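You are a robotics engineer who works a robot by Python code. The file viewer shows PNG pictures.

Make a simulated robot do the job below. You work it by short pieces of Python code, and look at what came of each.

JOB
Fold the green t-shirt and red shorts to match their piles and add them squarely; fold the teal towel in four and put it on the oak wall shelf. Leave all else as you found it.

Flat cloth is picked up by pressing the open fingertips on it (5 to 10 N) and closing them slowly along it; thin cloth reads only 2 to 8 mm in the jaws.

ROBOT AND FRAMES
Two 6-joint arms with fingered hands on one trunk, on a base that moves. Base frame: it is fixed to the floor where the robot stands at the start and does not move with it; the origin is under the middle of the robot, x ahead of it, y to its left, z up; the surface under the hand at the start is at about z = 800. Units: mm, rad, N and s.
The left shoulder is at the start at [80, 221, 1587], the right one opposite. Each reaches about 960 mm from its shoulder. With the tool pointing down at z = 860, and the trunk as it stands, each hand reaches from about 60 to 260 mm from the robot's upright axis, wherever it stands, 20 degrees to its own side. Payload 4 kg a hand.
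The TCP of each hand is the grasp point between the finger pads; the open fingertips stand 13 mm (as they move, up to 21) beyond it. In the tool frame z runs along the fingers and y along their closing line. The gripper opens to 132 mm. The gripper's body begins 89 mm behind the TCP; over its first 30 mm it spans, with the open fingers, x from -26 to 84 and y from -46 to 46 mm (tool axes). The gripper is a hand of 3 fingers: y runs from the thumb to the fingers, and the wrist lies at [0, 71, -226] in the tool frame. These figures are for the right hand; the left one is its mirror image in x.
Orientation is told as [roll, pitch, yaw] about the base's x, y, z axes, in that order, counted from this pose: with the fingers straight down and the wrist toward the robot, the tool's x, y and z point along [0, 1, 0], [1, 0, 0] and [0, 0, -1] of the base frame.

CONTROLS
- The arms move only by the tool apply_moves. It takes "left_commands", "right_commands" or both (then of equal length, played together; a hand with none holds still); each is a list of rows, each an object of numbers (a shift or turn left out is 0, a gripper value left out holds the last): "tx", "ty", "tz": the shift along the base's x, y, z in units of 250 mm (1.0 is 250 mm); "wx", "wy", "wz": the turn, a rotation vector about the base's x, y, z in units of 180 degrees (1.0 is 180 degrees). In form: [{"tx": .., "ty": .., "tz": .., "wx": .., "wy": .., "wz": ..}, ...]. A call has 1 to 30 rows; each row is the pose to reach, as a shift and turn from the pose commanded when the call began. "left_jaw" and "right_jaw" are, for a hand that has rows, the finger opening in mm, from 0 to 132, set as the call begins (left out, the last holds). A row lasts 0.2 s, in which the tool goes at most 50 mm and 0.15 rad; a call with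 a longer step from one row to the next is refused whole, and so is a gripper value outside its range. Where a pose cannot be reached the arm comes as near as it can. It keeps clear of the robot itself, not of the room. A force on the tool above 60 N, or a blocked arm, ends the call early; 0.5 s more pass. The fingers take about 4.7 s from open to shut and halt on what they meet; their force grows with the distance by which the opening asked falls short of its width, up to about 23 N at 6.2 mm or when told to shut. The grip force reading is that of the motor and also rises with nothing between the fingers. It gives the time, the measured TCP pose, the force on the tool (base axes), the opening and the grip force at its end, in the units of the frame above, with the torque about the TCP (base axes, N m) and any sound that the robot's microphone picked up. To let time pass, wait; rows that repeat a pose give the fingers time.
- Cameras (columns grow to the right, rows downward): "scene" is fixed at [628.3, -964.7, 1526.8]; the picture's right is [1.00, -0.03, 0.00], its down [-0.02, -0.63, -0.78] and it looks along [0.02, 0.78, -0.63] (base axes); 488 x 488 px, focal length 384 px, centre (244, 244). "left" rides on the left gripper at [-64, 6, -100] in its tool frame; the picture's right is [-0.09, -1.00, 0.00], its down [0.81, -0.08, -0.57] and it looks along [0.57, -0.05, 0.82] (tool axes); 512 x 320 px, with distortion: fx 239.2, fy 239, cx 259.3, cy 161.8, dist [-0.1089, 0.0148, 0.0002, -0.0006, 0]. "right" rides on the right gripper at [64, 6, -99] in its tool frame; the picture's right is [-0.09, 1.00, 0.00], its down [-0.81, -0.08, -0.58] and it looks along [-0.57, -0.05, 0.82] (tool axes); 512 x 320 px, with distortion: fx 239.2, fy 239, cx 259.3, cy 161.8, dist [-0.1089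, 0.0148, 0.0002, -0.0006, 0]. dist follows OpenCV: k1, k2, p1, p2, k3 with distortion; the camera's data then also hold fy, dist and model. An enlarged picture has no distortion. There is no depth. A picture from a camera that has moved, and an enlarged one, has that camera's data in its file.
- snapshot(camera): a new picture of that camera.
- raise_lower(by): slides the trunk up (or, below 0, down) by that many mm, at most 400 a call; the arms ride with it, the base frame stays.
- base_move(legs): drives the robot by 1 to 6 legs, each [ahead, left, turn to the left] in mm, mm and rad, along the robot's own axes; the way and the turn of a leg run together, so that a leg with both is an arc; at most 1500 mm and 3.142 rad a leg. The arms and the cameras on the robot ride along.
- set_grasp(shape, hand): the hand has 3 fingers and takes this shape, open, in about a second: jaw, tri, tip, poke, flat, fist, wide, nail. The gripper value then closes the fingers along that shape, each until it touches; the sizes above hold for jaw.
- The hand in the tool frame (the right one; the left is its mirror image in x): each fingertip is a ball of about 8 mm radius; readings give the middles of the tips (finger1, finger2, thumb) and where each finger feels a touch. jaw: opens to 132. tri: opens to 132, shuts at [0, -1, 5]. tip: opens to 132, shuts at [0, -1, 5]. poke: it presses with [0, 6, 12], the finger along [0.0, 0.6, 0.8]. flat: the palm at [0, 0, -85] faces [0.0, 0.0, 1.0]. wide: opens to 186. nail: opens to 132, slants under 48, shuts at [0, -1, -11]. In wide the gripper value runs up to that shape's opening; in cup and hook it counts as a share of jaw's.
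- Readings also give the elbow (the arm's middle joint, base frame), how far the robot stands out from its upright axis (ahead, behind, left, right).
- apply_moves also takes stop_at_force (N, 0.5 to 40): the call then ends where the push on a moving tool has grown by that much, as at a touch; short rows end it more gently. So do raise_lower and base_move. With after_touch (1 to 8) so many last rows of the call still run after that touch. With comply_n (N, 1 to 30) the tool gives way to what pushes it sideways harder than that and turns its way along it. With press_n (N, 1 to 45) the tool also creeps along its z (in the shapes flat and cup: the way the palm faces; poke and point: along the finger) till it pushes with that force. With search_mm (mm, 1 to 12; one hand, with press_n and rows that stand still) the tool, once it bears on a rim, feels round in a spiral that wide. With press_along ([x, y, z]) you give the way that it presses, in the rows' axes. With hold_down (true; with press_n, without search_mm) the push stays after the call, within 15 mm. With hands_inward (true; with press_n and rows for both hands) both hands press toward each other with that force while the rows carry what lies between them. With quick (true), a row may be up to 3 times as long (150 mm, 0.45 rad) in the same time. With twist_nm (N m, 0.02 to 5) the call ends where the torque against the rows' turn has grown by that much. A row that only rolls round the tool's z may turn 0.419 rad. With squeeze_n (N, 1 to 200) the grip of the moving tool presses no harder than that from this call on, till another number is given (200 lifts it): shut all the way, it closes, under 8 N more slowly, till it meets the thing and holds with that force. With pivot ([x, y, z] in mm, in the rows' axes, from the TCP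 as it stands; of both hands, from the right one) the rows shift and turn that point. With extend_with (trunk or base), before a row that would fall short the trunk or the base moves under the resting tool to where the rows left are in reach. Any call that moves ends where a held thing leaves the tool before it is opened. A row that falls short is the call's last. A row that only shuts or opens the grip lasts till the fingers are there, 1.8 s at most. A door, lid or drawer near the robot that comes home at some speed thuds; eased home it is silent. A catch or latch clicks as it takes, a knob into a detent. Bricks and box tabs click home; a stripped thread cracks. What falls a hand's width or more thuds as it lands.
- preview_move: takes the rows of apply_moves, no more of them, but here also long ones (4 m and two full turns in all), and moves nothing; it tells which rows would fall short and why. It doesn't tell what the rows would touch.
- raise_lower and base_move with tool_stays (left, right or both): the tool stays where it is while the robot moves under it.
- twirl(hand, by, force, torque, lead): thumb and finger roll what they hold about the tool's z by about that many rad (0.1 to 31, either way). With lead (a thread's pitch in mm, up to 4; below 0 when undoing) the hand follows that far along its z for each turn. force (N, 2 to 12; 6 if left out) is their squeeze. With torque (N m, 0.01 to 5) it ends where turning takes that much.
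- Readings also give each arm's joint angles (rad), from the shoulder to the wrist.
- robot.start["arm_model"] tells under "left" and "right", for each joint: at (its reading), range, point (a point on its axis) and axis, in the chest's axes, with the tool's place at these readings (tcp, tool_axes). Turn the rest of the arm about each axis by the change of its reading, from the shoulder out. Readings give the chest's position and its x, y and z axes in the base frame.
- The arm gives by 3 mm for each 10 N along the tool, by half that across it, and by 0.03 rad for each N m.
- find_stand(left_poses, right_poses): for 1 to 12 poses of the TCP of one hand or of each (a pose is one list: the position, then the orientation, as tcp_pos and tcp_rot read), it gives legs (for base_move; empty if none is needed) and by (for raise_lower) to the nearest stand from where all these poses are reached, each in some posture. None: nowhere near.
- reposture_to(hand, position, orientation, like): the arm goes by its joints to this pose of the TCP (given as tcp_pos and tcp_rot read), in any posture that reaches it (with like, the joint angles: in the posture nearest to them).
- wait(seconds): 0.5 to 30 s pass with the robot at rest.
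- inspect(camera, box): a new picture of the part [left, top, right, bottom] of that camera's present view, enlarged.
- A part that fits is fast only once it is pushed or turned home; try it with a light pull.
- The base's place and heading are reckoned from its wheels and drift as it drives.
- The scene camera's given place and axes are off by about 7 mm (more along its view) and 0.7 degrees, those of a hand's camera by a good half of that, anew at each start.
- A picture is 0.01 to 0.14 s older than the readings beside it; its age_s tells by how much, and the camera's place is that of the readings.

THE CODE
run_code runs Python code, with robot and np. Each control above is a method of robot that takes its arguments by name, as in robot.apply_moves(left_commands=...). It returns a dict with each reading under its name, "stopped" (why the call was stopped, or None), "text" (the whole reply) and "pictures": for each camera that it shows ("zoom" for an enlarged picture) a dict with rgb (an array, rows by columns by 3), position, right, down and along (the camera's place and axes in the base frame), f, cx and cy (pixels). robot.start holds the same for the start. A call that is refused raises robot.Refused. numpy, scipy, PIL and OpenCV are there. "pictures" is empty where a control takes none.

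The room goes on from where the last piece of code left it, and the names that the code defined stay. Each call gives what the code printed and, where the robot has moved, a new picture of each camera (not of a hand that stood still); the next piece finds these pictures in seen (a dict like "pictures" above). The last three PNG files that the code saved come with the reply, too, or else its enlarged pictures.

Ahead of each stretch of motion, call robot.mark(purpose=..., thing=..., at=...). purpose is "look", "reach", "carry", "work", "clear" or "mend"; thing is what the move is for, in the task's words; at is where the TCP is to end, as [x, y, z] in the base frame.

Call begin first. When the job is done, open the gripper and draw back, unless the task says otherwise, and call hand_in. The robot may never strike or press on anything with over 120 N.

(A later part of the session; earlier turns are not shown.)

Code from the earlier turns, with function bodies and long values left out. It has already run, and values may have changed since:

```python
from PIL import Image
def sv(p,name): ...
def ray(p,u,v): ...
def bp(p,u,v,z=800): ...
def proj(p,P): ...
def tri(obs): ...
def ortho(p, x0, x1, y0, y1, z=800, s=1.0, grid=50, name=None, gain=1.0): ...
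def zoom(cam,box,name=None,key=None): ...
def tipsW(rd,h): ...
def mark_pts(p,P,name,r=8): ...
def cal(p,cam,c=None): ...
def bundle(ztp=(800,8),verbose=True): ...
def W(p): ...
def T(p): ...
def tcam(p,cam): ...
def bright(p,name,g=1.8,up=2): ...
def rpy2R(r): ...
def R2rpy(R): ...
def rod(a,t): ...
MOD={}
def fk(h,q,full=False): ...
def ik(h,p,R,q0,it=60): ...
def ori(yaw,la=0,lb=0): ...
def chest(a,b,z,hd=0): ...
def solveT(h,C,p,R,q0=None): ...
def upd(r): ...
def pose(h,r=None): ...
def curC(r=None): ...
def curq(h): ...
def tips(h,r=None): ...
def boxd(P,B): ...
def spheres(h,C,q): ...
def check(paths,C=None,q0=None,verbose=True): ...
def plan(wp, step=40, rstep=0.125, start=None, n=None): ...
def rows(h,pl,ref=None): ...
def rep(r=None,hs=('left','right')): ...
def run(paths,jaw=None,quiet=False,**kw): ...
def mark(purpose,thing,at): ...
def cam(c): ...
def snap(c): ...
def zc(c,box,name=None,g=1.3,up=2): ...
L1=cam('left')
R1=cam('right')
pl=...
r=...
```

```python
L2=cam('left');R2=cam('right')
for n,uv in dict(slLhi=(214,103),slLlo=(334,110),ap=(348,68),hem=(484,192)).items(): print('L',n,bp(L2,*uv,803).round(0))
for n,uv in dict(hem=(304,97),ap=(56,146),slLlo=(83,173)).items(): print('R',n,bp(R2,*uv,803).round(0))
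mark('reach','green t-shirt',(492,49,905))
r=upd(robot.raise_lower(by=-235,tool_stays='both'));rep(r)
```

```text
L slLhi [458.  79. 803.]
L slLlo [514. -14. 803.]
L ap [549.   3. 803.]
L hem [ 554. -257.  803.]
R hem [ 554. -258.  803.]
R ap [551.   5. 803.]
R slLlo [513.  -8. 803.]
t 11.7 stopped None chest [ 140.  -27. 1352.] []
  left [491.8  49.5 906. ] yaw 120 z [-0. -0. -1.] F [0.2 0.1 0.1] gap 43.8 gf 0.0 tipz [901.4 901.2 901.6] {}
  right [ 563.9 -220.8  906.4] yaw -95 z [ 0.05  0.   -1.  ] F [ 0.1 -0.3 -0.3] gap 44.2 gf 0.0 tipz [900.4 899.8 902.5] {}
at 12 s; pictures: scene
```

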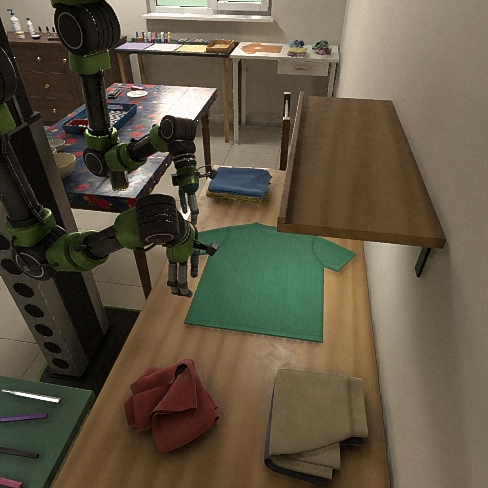

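```python
SOFF=np.array([2.,4,0])
def tcam(p,cam):
    q=cal(p,cam)
    for k in ['position','right','down','along']: q[k]=T(q[k])
    if cam=='scene': q['position']=q['position']+SOFF
    return q
def hold(hs,n): return {h:[pose(h)]*n for h in hs}
pl=plan({'left':[((494,48,822),ori(121))],'right':[((569,-217,822),ori(-95,1))]},step=30);check(pl)
mark('reach','green t-shirt',(494,48,815))
r=run(pl)
r=run(hold(['left','right'],5),press_n=7);print(r['text'])
```

```text
left bad [] shelf 233.0 @ 0 table 84.0 elbow 2.18 2.34 j5 0.43 j6 1.31 1.52 j7 2.54
right bad [] shelf 142.0 @ 0 table 84.0 elbow 1.97 2.15 j5 0.78 j6 1.82 1.96 j7 1.86
  between arms 175 @ 3
t 13.0 stopped None chest [ 140.  -27. 1353.] []
  left [493.4  48.3 821.1] yaw 121 z [ 0.  0. -1.] F [0.9 1.  0.3] gap 43.8 gf 0.2 tipz [816.6 816.3 816.6] {}
  right [ 568.3 -216.9  820.6] yaw -95 z [ 0.02  0.   -1.  ] F [-0.1 -0.2 -0.1] gap 44.2 gf 0.1 tipz [814.3 814.5 816.6] {}
t 14.7 stopped None chest [ 139.  -27. 1353.] []
  left [493.3  48.4 815.9] yaw 121 z [ 0.  0. -1.] F [0.5 1.  5.4] gap 45.2 gf 0.0 tipz [811.5 811.1 812.1] {}
  right [ 569.  -217.2  815. ] yaw -95 z [ 0.02  0.   -1.  ] F [ 0.1 -0.8  7.8] gap 46.4 gf 0.0 tipz [810.  809.8 811.5] {}
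t: 14.7
left_tcp_pos: [493.8, -43.2, 815.9]
left_tcp_rot: [-0.003, -0.002, 1.932]
left_wrist_force: [0.7, 0.9, 5.4]
left_mean force: [0.64, 0.43, 3.55]
left_torque: [-0.04, 0.09, 0.0]
left_finger_gap: 45.2
left_gripper_force: 0.0
left_shape: jaw
left_fingertips: [[-11.9, 30.0, 4.5], [11.2, 30.1, 4.8], [0.6, -32.9, 3.7]]
left_joint angles: [-0.354, -0.33, 0.0, 2.175, 0.429, -1.292, 2.461]
left_elbow: [175.0, 194.0, 986.0]
right_tcp_pos: [519.3, -318.2, 815.0]
right_tcp_rot: [0.021, 0.003, -1.84]
right_wrist_force: [0.0, -0.8, 7.8]
right_mean force: [-0.13, -0.67, 4.03]
right_torque: [0.05, 0.0, 0.01]
right_finger_gap: 46.4
right_gripper_force: 0.0
right_shape: jaw
right_fingertips: [[12.6, 31.1, 5.2], [-11.7, 29.1, 4.9], [0.0, -31.4, 3.6]]
right_joint angles: [0.127, -0.096, 0.0, 1.965, 0.726, -1.805, 1.728]
right_elbow: [173.0, -284.0, 976.0]
left joints allow a turn about the tool's z of: [1.047, -0.349]
right joints allow a turn about the tool's z of: [1.222, -0.349]
trunk travel left (down, up): [-604.0, 236.0]
robot x, y, heading: [131.8, -55.9, -0.178]
stands out: [520.0, 290.0, 320.0, 320.0]
chest position: [131.7, -52.4, 1352.6]
chest axes: [[0.9843, -0.1765, -0.0004], [0.1765, 0.9843, 0.0], [0.0004, -0.0001, 1.0]]
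at 15 s; pictures: scene, right, left
```

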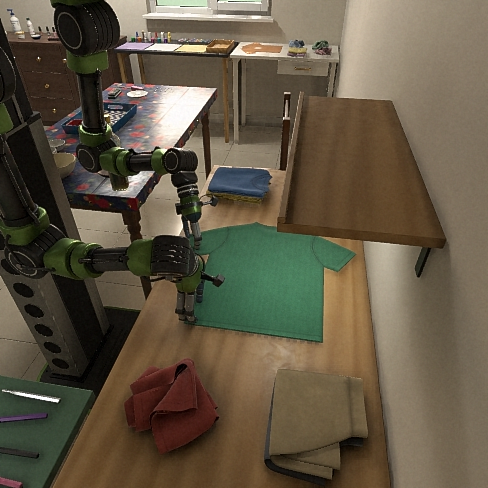

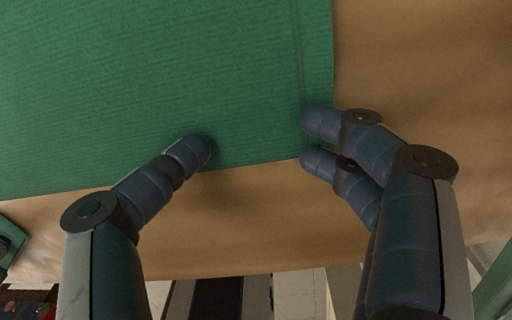

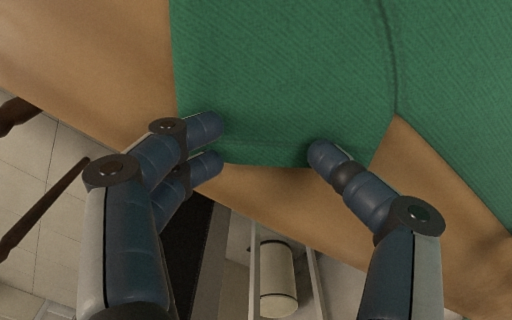

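```python
def lin(h,d,n,extra=0):
    p,R=pose(h);return [(p+np.array(d,float)*min(1,(i+1)/n),R) for i in range(n+extra)]
mark('work','green t-shirt',(497,42,815))
r=run({'left':lin('left',(3,-6,0),8,3),'right':lin('right',(0,10,0),8,3)},jaw={'left':0,'right':0},press_n=7)
print(r['left_fingertips'],r['right_fingertips']);print([l for l in r['text'].split('\n') if 'touch' in l or 'feel' in l])
```

```text
t 17.5 stopped None chest [ 139.  -27. 1353.] []
  left [496.8  42.8 816.7] yaw 121 z [ 0.01  0.   -1.  ] F [-0.2 -0.6  9. ] gap 0.0 gf 23.4 tipz [811.2 810.3 811.9] {}
  right [ 568.6 -207.   816. ] yaw -95 z [ 0.02  0.   -1.  ] F [ 0.3 -0.6  7.6] gap 0.0 gf 23.0 tipz [810.1 810.2 812. ] {}
[[-12.3, 4.9, 5.5], [12.0, 6.3, 6.3], [0.8, -10.1, 4.8]] [[12.4, 4.5, 6.2], [-12.1, 3.7, 5.5], [-0.6, -13.3, 4.0]]
[]
at 18 s; pictures: scene, right, left
```

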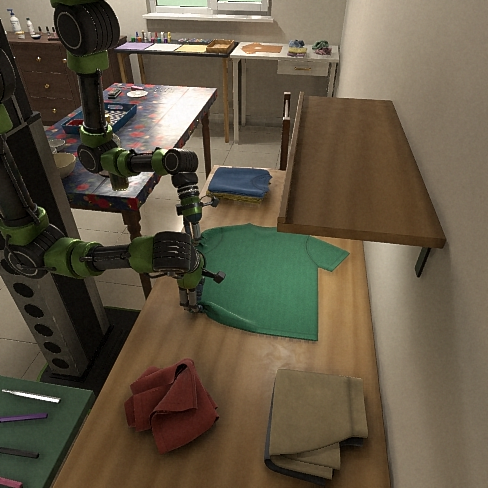

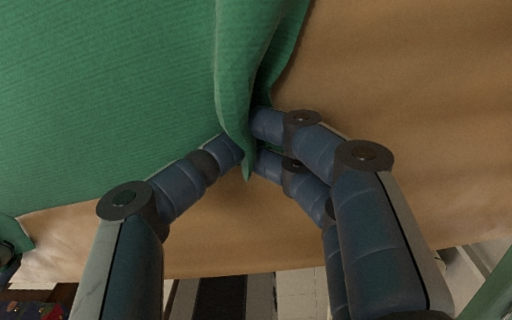

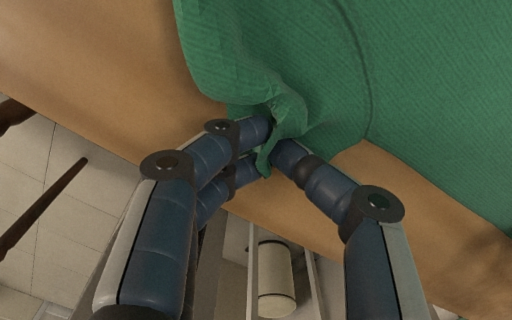

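```python
def top(name='a.png',a0=420,a1=1010,b0=-330,b1=260,z=803,s=1.6,box=None,g=1.15):
    S=snap('scene')
    if box is None:
        uv=proj(S,np.array([[a,b,zz] for a in (a0,a1) for b in (b0,b1) for zz in (z,z+20)]))
        box=[int(max(0,uv[:,0].min())),int(max(0,uv[:,1].min())),int(min(488,uv[:,0].max()+1)),int(min(488,uv[:,1].max()+1))]
    p=zc('scene',box);ortho(p,a0,a1,b0,b1,z=z,s=s,name=name,gain=g);return p
p=top();bright(p,'b.png',1.1)
```

```text
at 18 s; pictures: a.png, b.png
```

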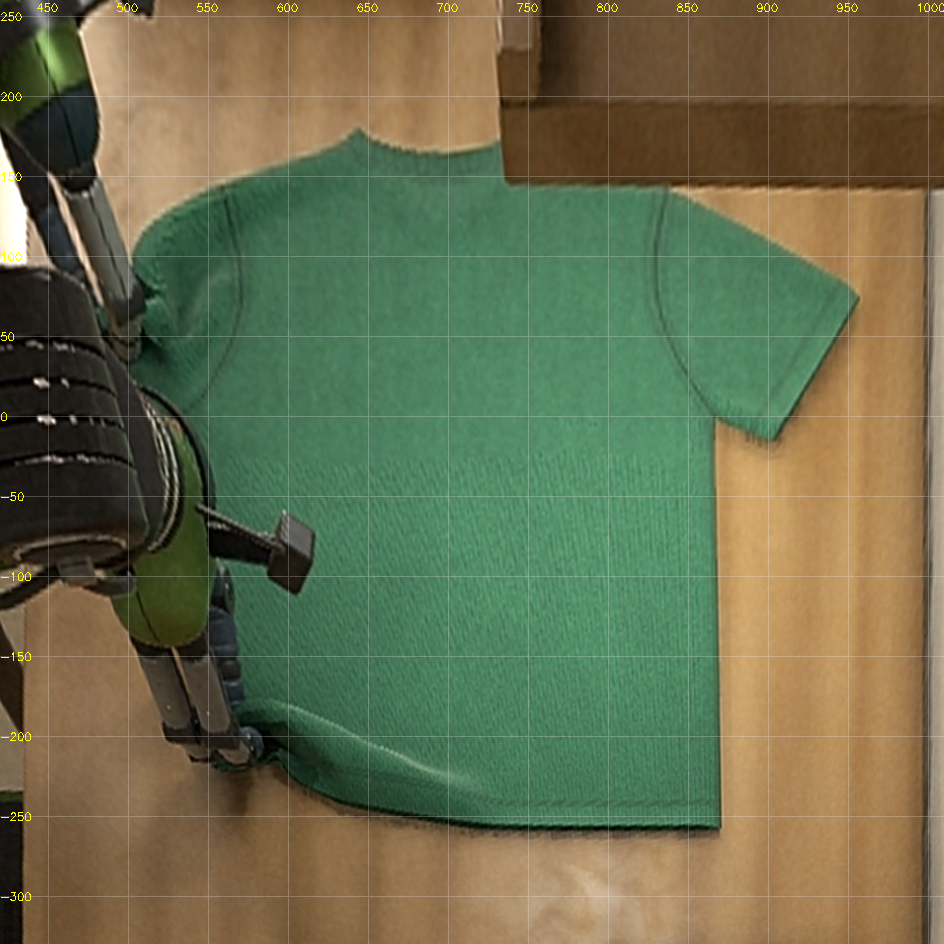

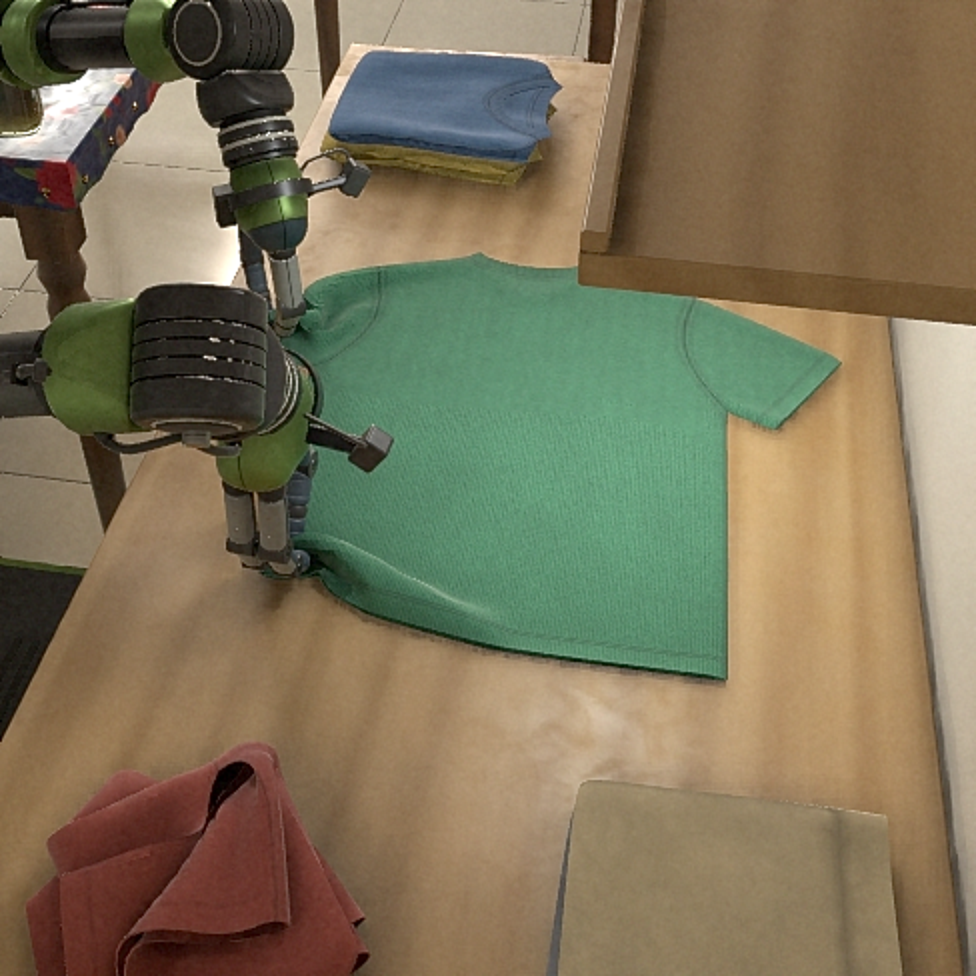

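```python
pl=plan({'left':[((522,44,882),ori(110,3)),((607,46,918),ori(92,6)),((695,47,880),ori(72,8)),((728,47,834),ori(64,4))],
         'right':[((577,-209,852),ori(-95,2)),((615,-210,872),ori(-95,3)),((660,-211,856),ori(-94,2)),((678,-211,832),ori(-92,0))]},step=20);print(len(pl['left']));check(pl)
mark('work','green t-shirt',(728,47,834))
r=run(pl)
p=top();bright(p,'b.png',1.1)
```

```text
18
left bad [] shelf 5.0 @ 15 table 91.0 elbow 1.33 2.25 j5 0.71 j6 1.33 1.88 j7 2.46
right bad [] shelf 53.0 @ 16 table 85.0 elbow 1.63 2.03 j5 0.75 j6 1.8 1.88 j7 1.84
  between arms 160 @ 0
t 22.4 stopped None chest [ 142.  -28. 1353.] []
  left [727.2  46.7 829.7] yaw 64 z [ 0.07  0.   -1.  ] F [-0.5  0.3  0.7] gap 0.0 gf 22.7 tipz [825.1 823.6 825.4] {}
  right [ 677.9 -210.8  828.6] yaw -92 z [ 0. -0. -1.] F [-0.1  0.1  0.7] gap 0.0 gf 22.7 tipz [822.4 823.1 824.6] {}
at 22 s; pictures: scene, right, left, a.png, b.png
```

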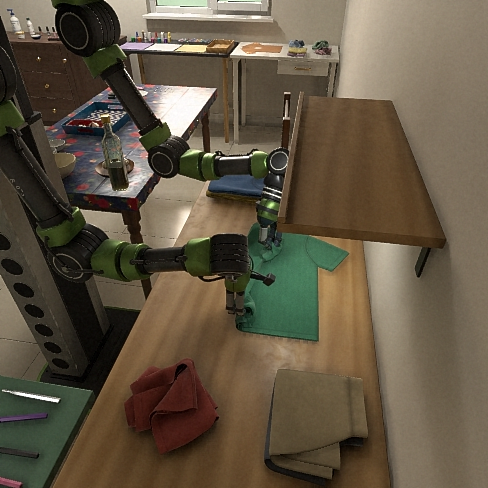

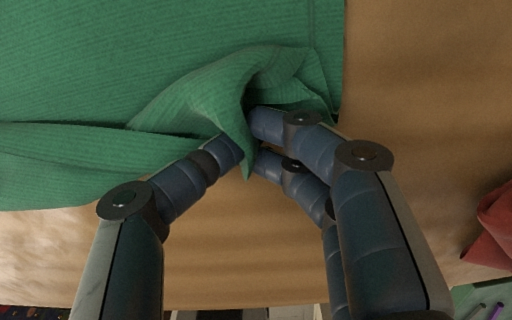

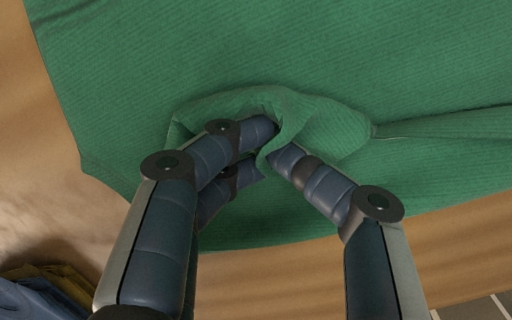

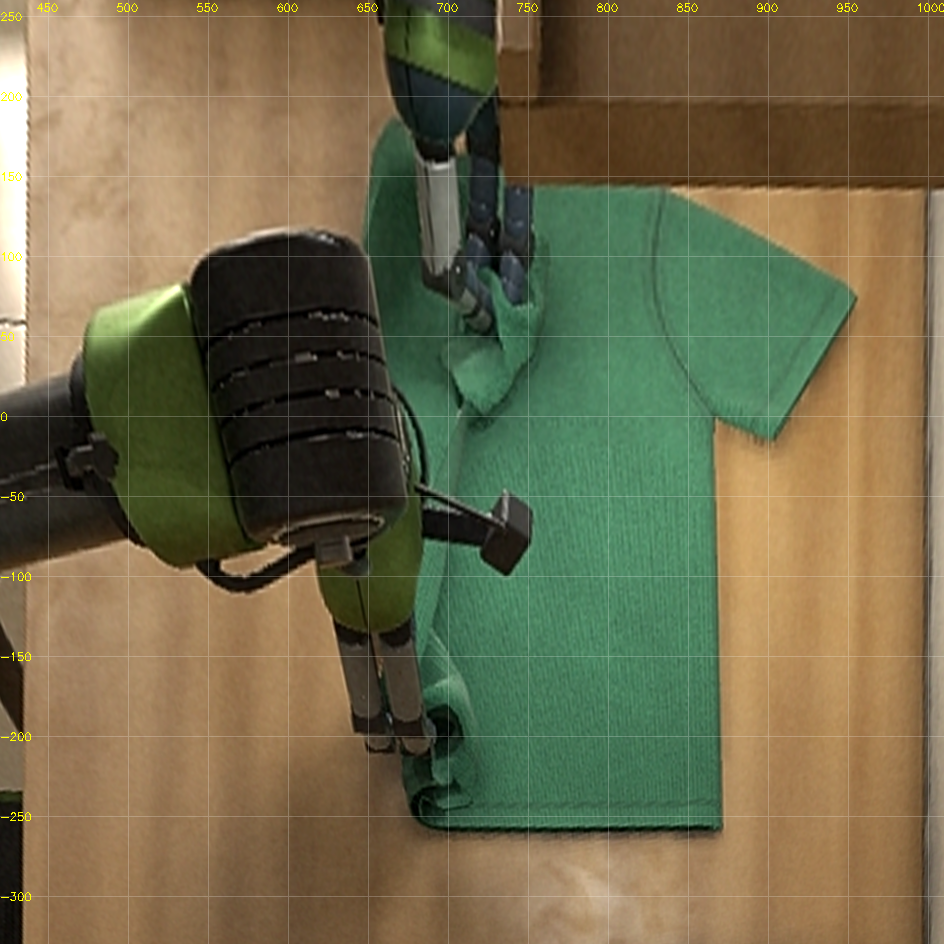

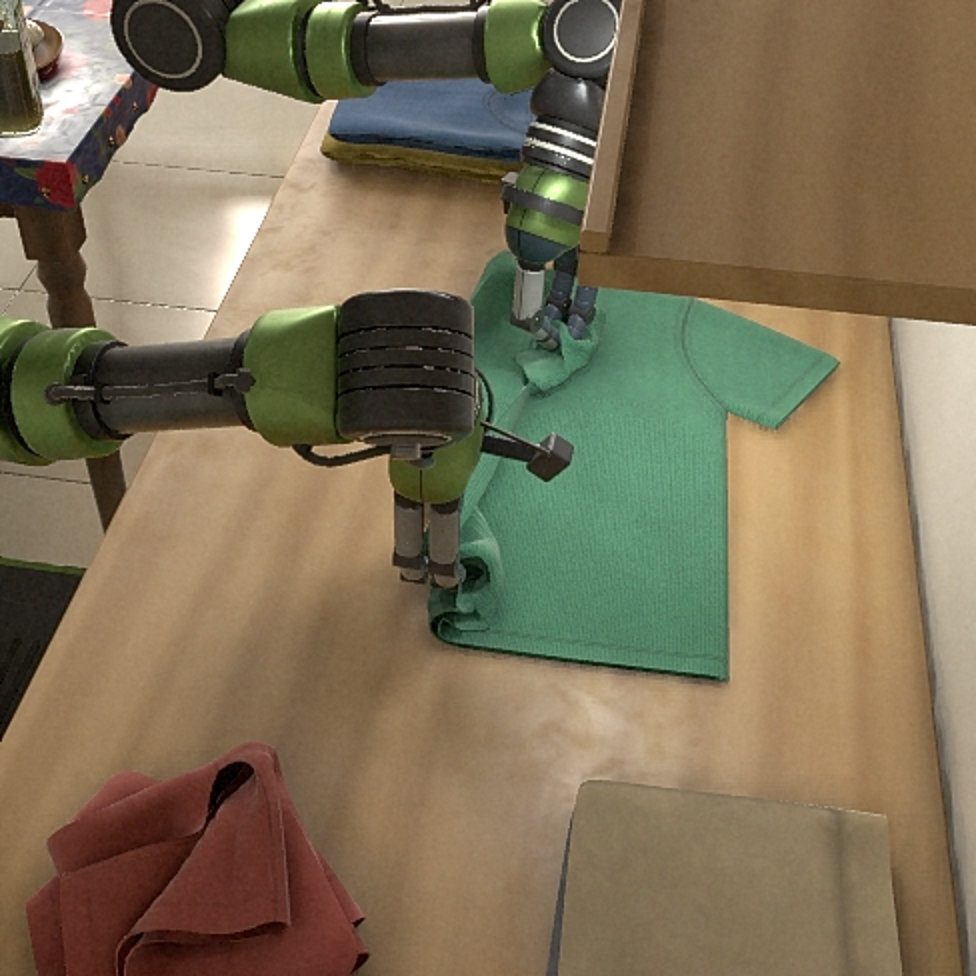

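```python
L3=cam('left');R3=cam('right')
ortho(L3,500,800,-150,250,z=810,s=2,name='a.png',gain=1.3);ortho(R3,500,800,-320,80,z=810,s=2,name='b.png',gain=1.3)
a=np.array(Image.open('a.png'));b=np.array(Image.open('b.png'));Image.fromarray(np.hstack([a,b])).save('a.png')
zc('scene',[215,275,285,345],'b.png',1.3)
zc('scene',[235,210,305,280],'c.png',1.3)
```

```text
at 22 s; pictures: a.png, b.png, c.png
```

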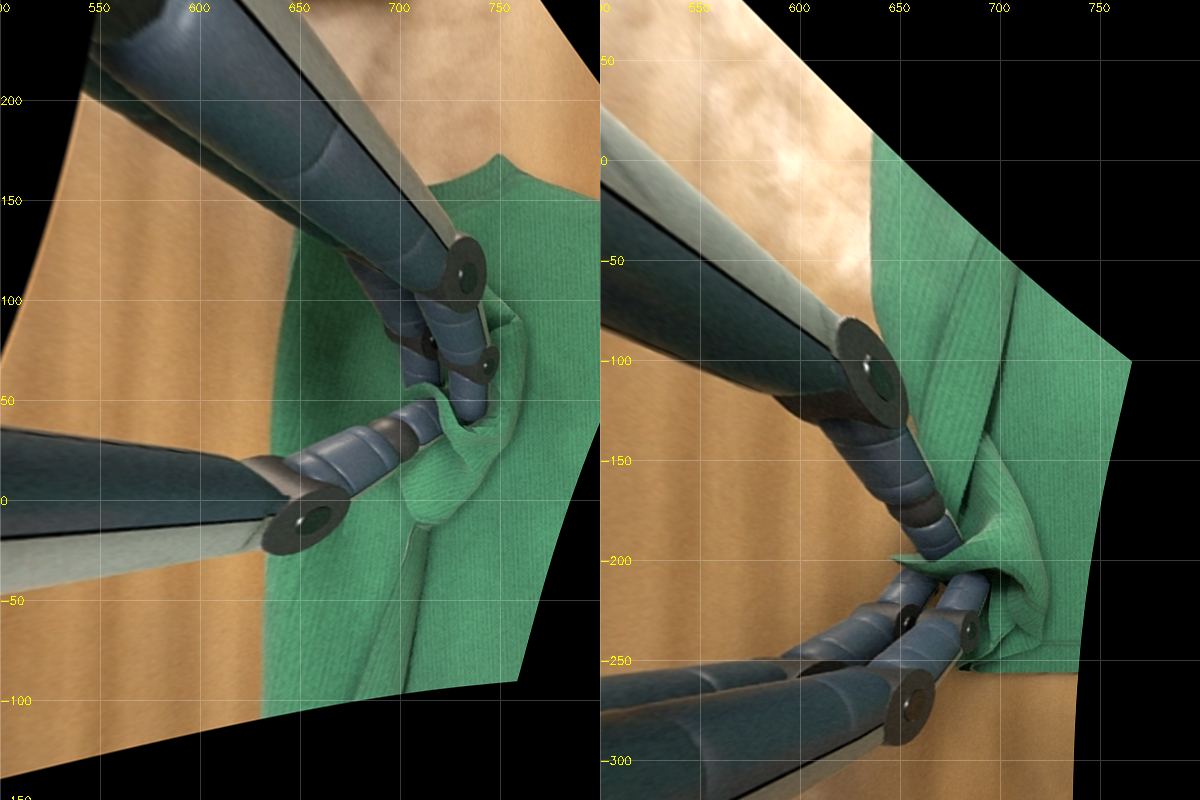

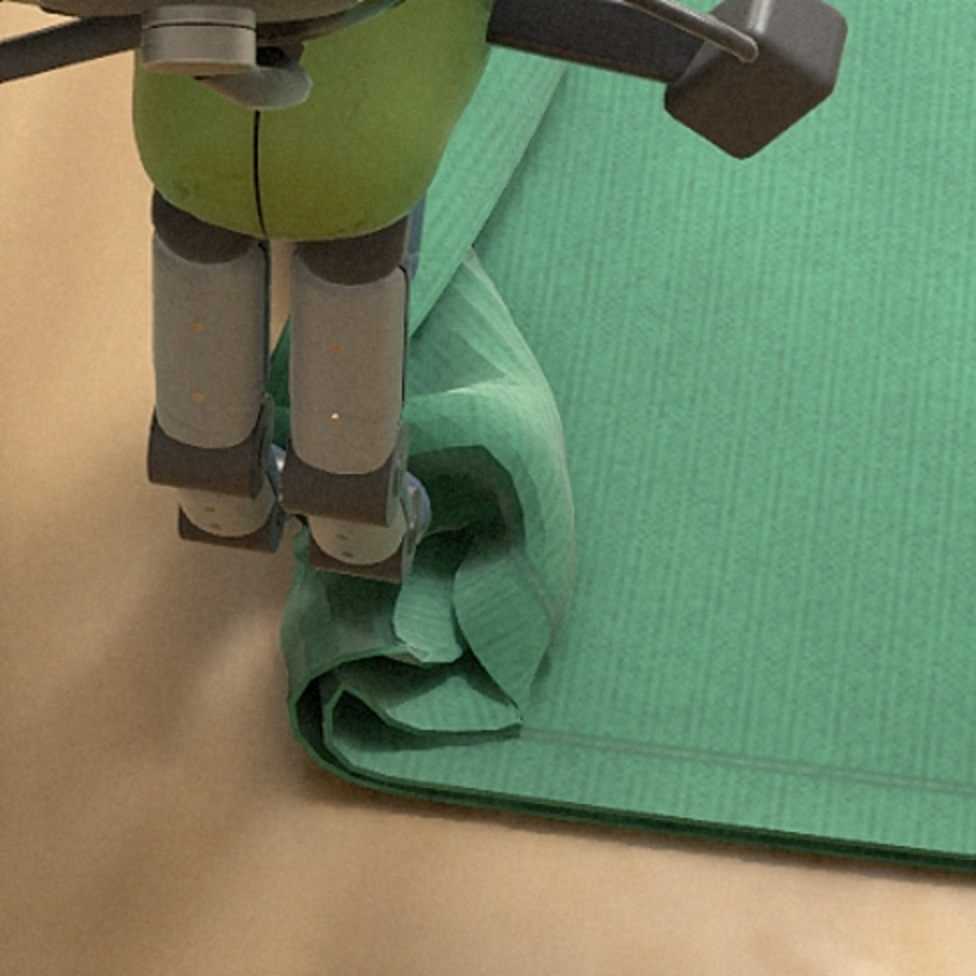

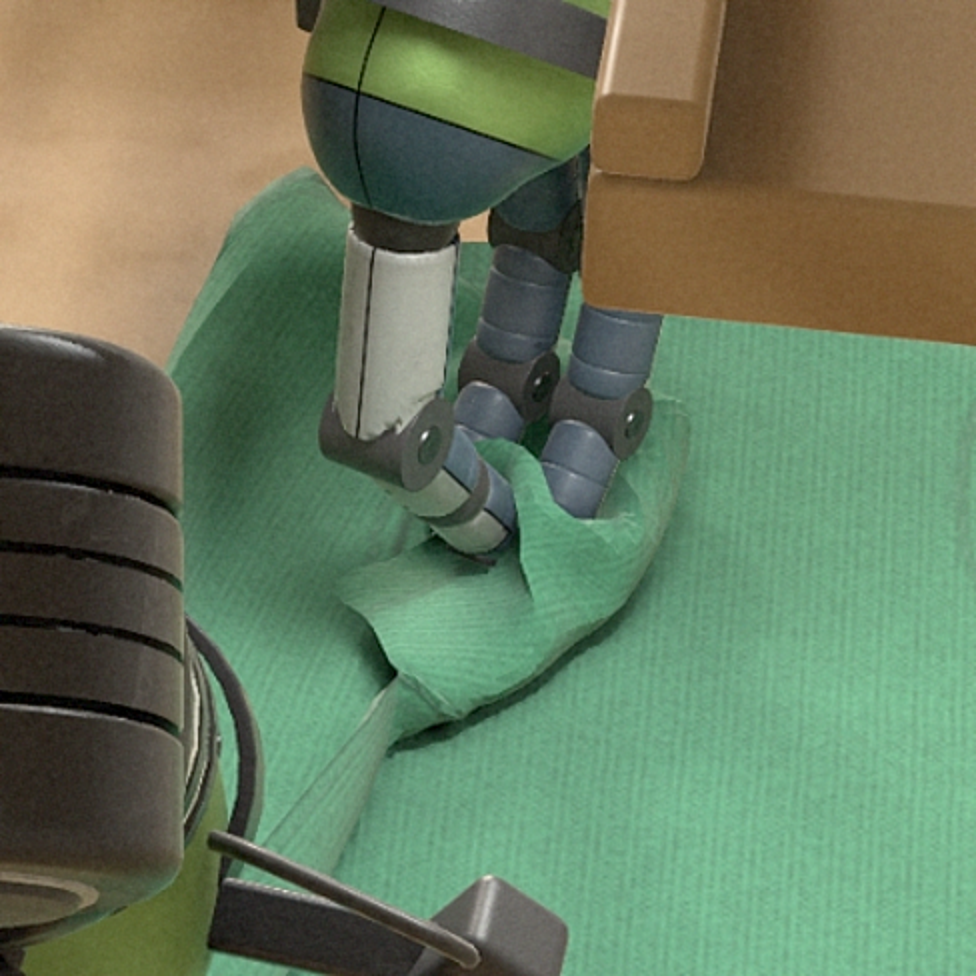

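```python
pl=plan({'left':[((698,47,858),ori(72,-4)),((678,47,846),ori(78,-16))],
         'right':[((652,-211,848),ori(-100,-1,6)),((628,-213,842),ori(-108,-8,10))]},step=15);print(len(pl['left']));check(pl)
r=robot.preview_move(left_commands=rows('left',pl['left']),right_commands=rows('right',pl['right']));print(r['text'])
```

```text
6
left bad [] shelf 0.0 @ 2 table 102.0 elbow 1.3 1.43 j5 0.81 j6 1.88 1.95 j7 1.85
right bad [] shelf 56.0 @ 0 table 97.0 elbow 1.67 1.76 j5 0.87 j6 1.8 1.82 j7 2.03
  between arms 163 @ 0
every row is in reach
left fingertips at the last pose, as now bent (base frame): [[687.0, -78.0, 837.0], [665.0, -70.0, 845.0], [672.0, -86.0, 843.0]]
right fingertips at the last pose, as now bent (base frame): [[586.0, -334.0, 833.0], [565.0, -322.0, 838.0], [584.0, -314.0, 839.0]]
at 22 s; pictures: scene
```

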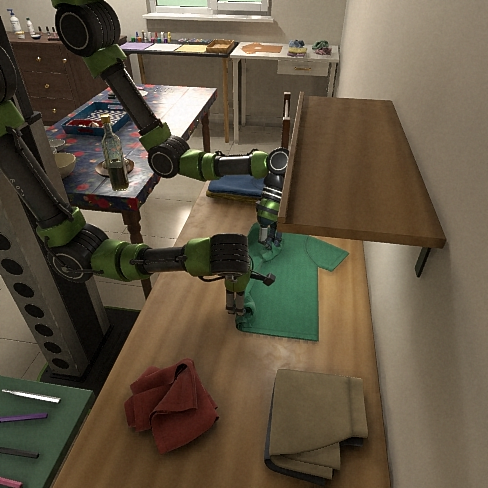

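```python
pl=plan({'left':[((698,47,855),ori(76,-3)),((678,47,843),ori(84,-14))],
         'right':[((652,-211,848),ori(-100,-4,6)),((628,-213,841),ori(-106,-14,10))]},step=15);check(pl)
mark('work','green t-shirt',(678,47,843))
r=run(pl)
p=top();bright(p,'b.png',1.1)
```

```text
left bad [] shelf 5.0 @ 2 table 101.0 elbow 1.37 1.46 j5 0.78 j6 1.87 1.89 j7 1.91
right bad [] shelf 54.0 @ 0 table 96.0 elbow 1.66 1.72 j5 0.88 j6 1.82 1.87 j7 2.06
  between arms 163 @ 0
t 24.1 stopped None chest [ 142.  -28. 1353.] []
  left [678.6  47.  843.3] yaw 84 z [-0.24  0.   -0.97] F [ 0.8 -0.5  0.4] gap 0.0 gf 22.7 tipz [834.9 840.8 839.4] {}
  right [ 628.  -213.1  841.2] yaw -107 z [-0.25  0.17 -0.95] F [0.  0.3 0.6] gap 0.0 gf 23.3 tipz [831.7 838.7 838. ] {}
at 24 s; pictures: scene, right, left, a.png, b.png
```

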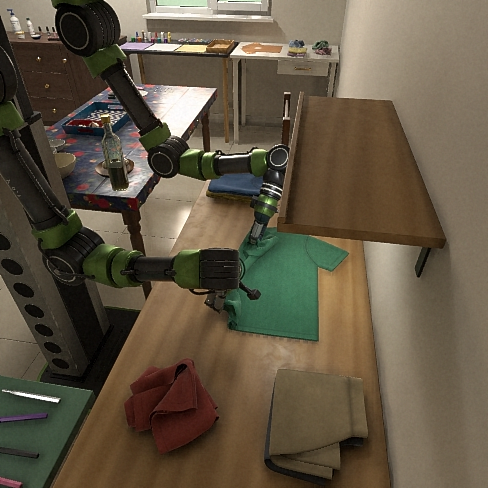

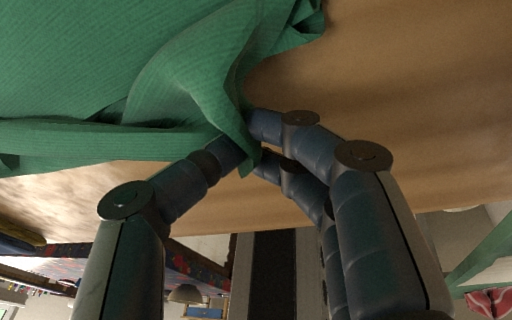

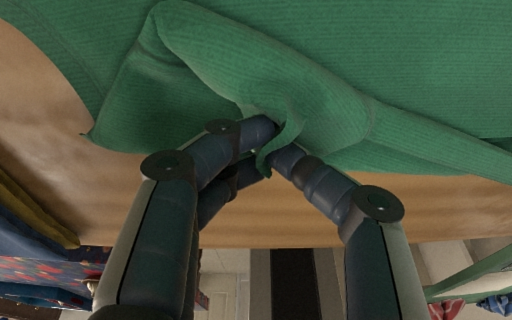

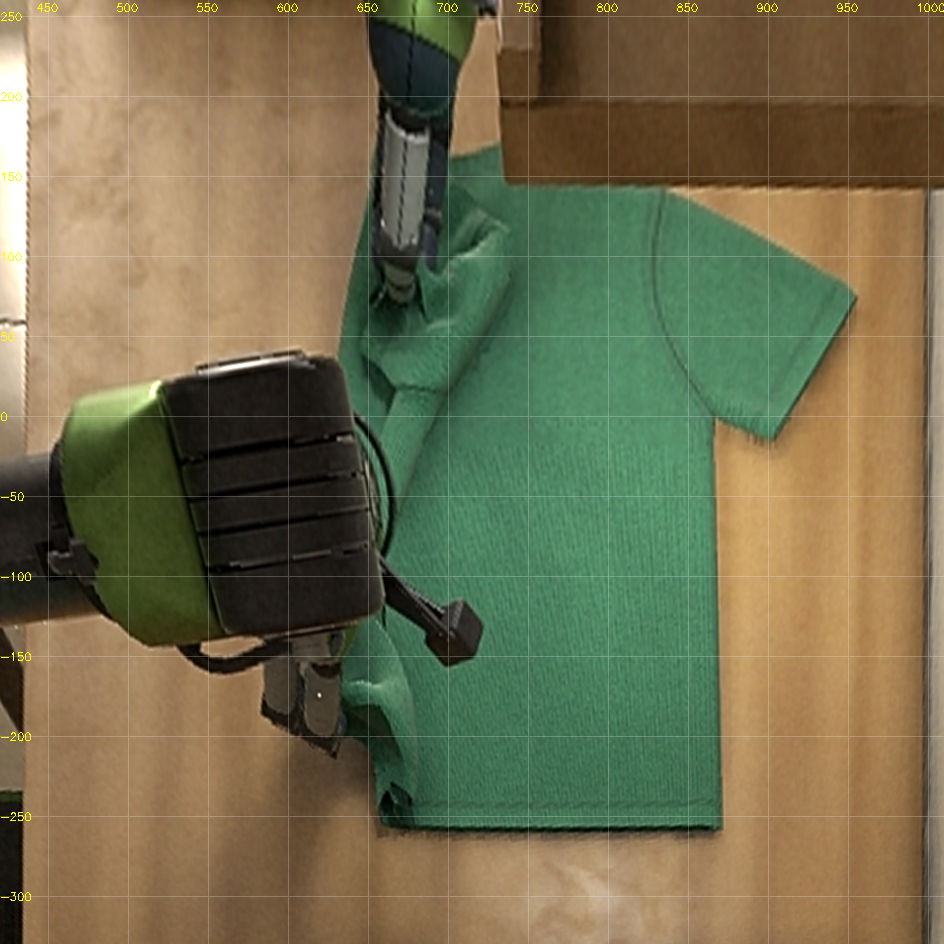

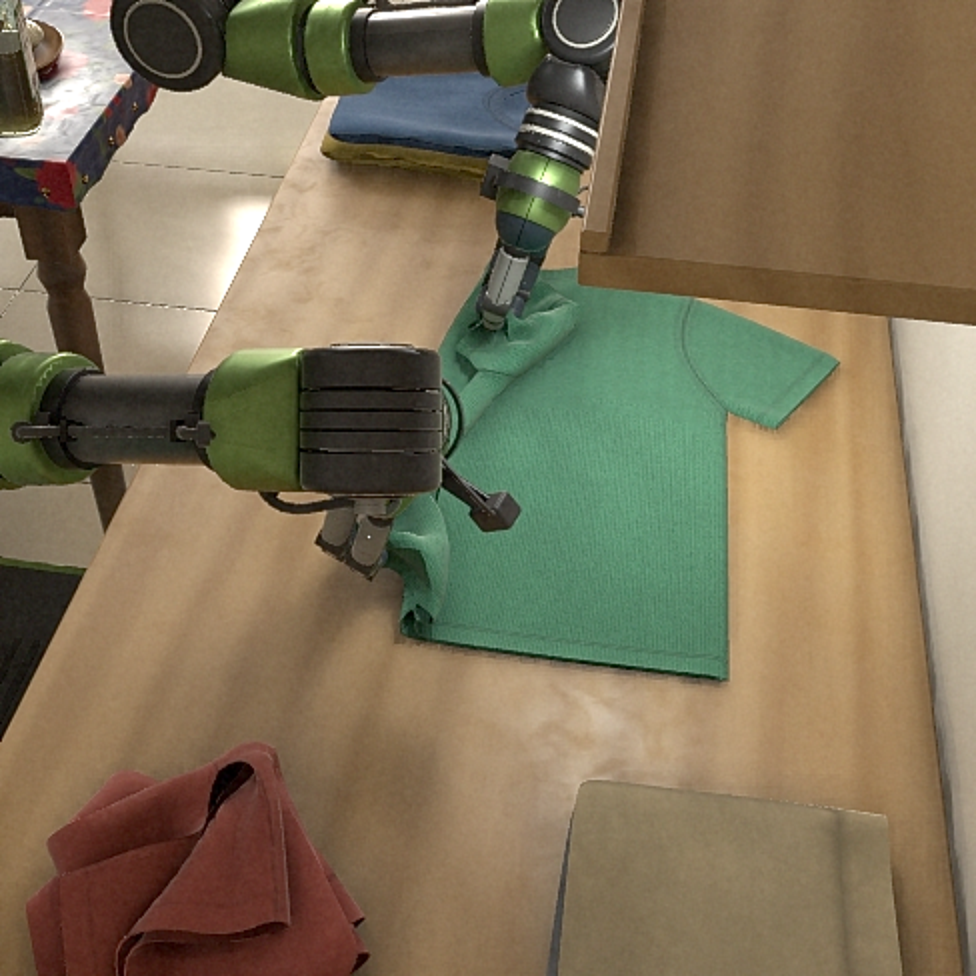

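```python
pl=plan({'left':[((610,46,885),ori(98,-4)),((530,44,865),ori(114,0)),((497,43,820),ori(121))],
         'right':[((600,-211,852),ori(-100,-6,5)),((576,-209,840),ori(-96,0,0)),((567,-208,820),ori(-95,1))]},step=22);print(len(pl['left']));check(pl)
mark('mend','green t-shirt',(497,43,820))
r=run(pl)
p=top();bright(p,'b.png',1.1)
```

```text
12
left bad [] shelf 14.0 @ 0 table 82.0 elbow 1.47 2.2 j5 0.77 j6 1.3 1.88 j7 2.48
right bad [] shelf 69.0 @ 0 table 82.0 elbow 1.69 2.0 j5 0.87 j6 1.8 1.9 j7 2.06
  between arms 159 @ 8
t 27.0 stopped None chest [ 140.  -27. 1353.] []
  left [497.1  43.3 820.1] yaw 121 z [ 0.  0. -1.] F [ 1.3 -0.5  1.2] gap 0.0 gf 23.3 tipz [814.3 814.6 816. ] {}
  right [ 567.5 -207.7  820.8] yaw -95 z [ 0.02  0.01 -1.  ] F [0.3 0.7 2.3] gap 0.0 gf 22.8 tipz [815.2 815.3 816.7] {}
at 27 s; pictures: scene, right, left, a.png, b.png
```

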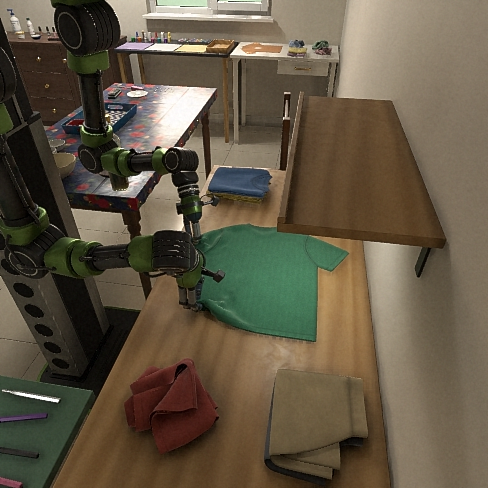

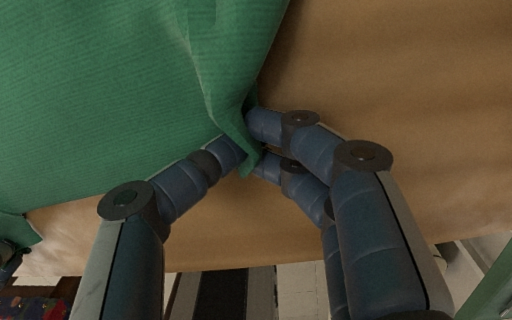

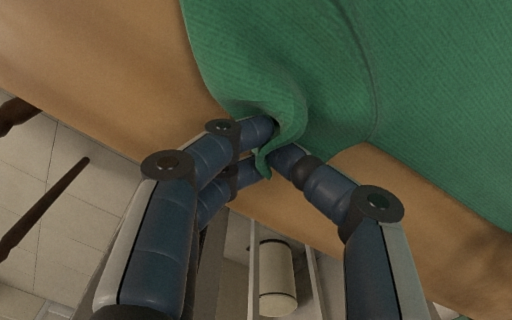

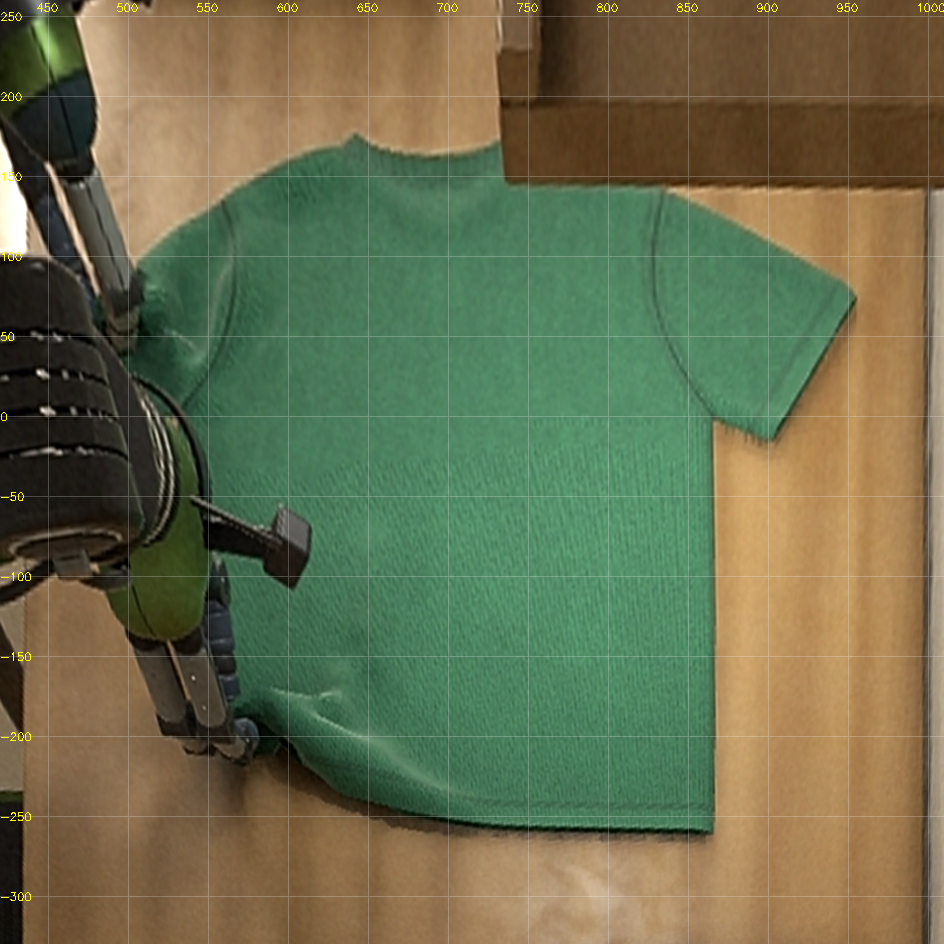

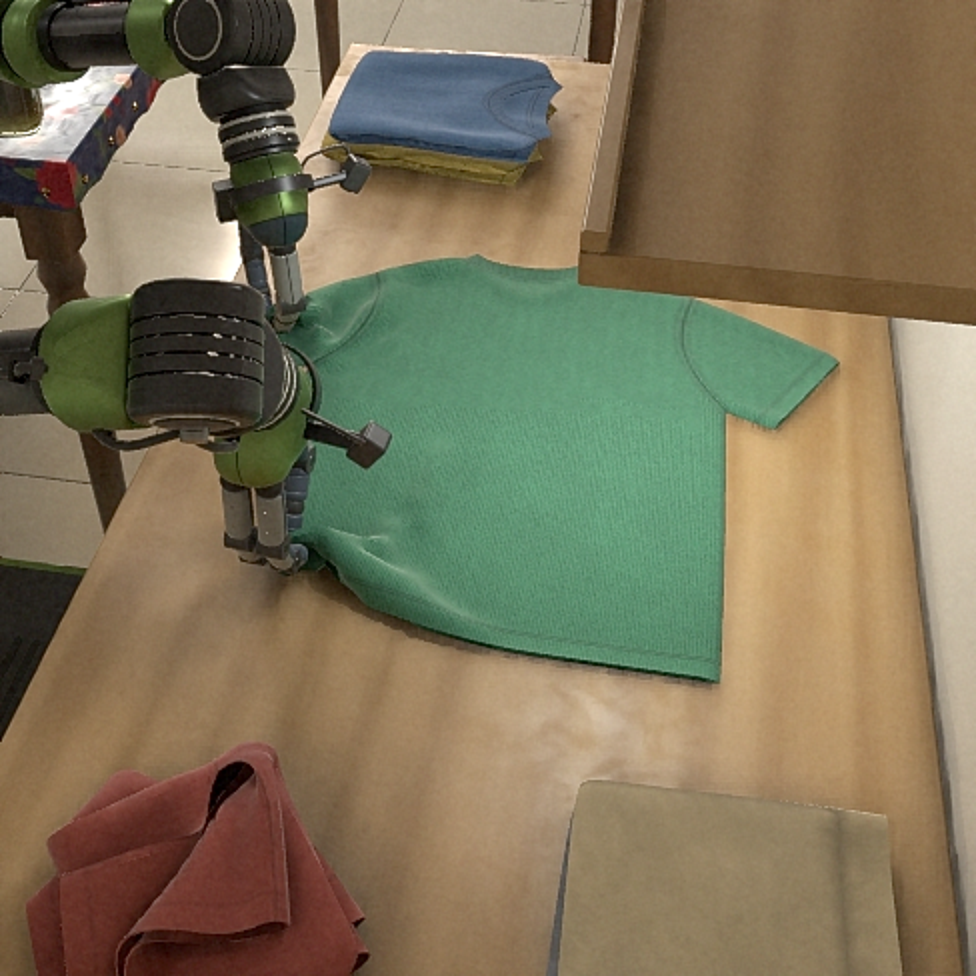

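```python
mark('mend','green t-shirt',(494,49,818))
r=run({'left':lin('left',(-3,6,0),8,1),'right':lin('right',(-2,-12,0),8,1)},jaw={'left':48,'right':48},press_n=2.5)
pl=plan({'left':[((494,52,850),ori(123)),((480,75,885),ori(140))],
         'right':[((565,-220,850),ori(-100)),((550,-225,885),ori(-158))]},step=30);check(pl)
r=run(pl,jaw={'left':42,'right':42})
p=top();bright(p,'b.png',1.1)
```

```text
t 29.3 stopped None chest [ 140.  -27. 1353.] []
  left [494.4  49.6 818.2] yaw 121 z [ 0.  0. -1.] F [ 0.5 -0.1  0.9] gap 48.6 gf 0.1 tipz [812.7 812.7 814.3] {}
  right [ 565.3 -219.8  815.6] yaw -95 z [ 0.02  0.01 -1.  ] F [0.2 0.5 0.6] gap 48.8 gf 0.1 tipz [810.2 810.8 812.4] {}
left bad [] shelf 242.0 @ 1 table 98.0 elbow 2.22 2.41 j5 0.42 j6 1.35 1.41 j7 2.82
right bad [] shelf 150.0 @ 1 table 97.0 elbow 2.02 2.31 j5 0.74 j6 1.42 1.84 j7 2.78
  between arms 180 @ 0
t 32.0 stopped None chest [ 140.  -27. 1353.] []
  left [479.3  74.3 885. ] yaw 140 z [-0.   -0.01 -1.  ] F [ 0.3 -0.4  0.3] gap 42.8 gf 0.0 tipz [879.8 879.8 881.6] {}
  right [ 549.9 -224.9  885. ] yaw -158 z [-0. -0. -1.] F [ 0.3 -0.3 -0.5] gap 41.8 gf 0.1 tipz [879.9 880.3 881.3] {}
at 32 s; pictures: scene, right, left, a.png, b.png
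```

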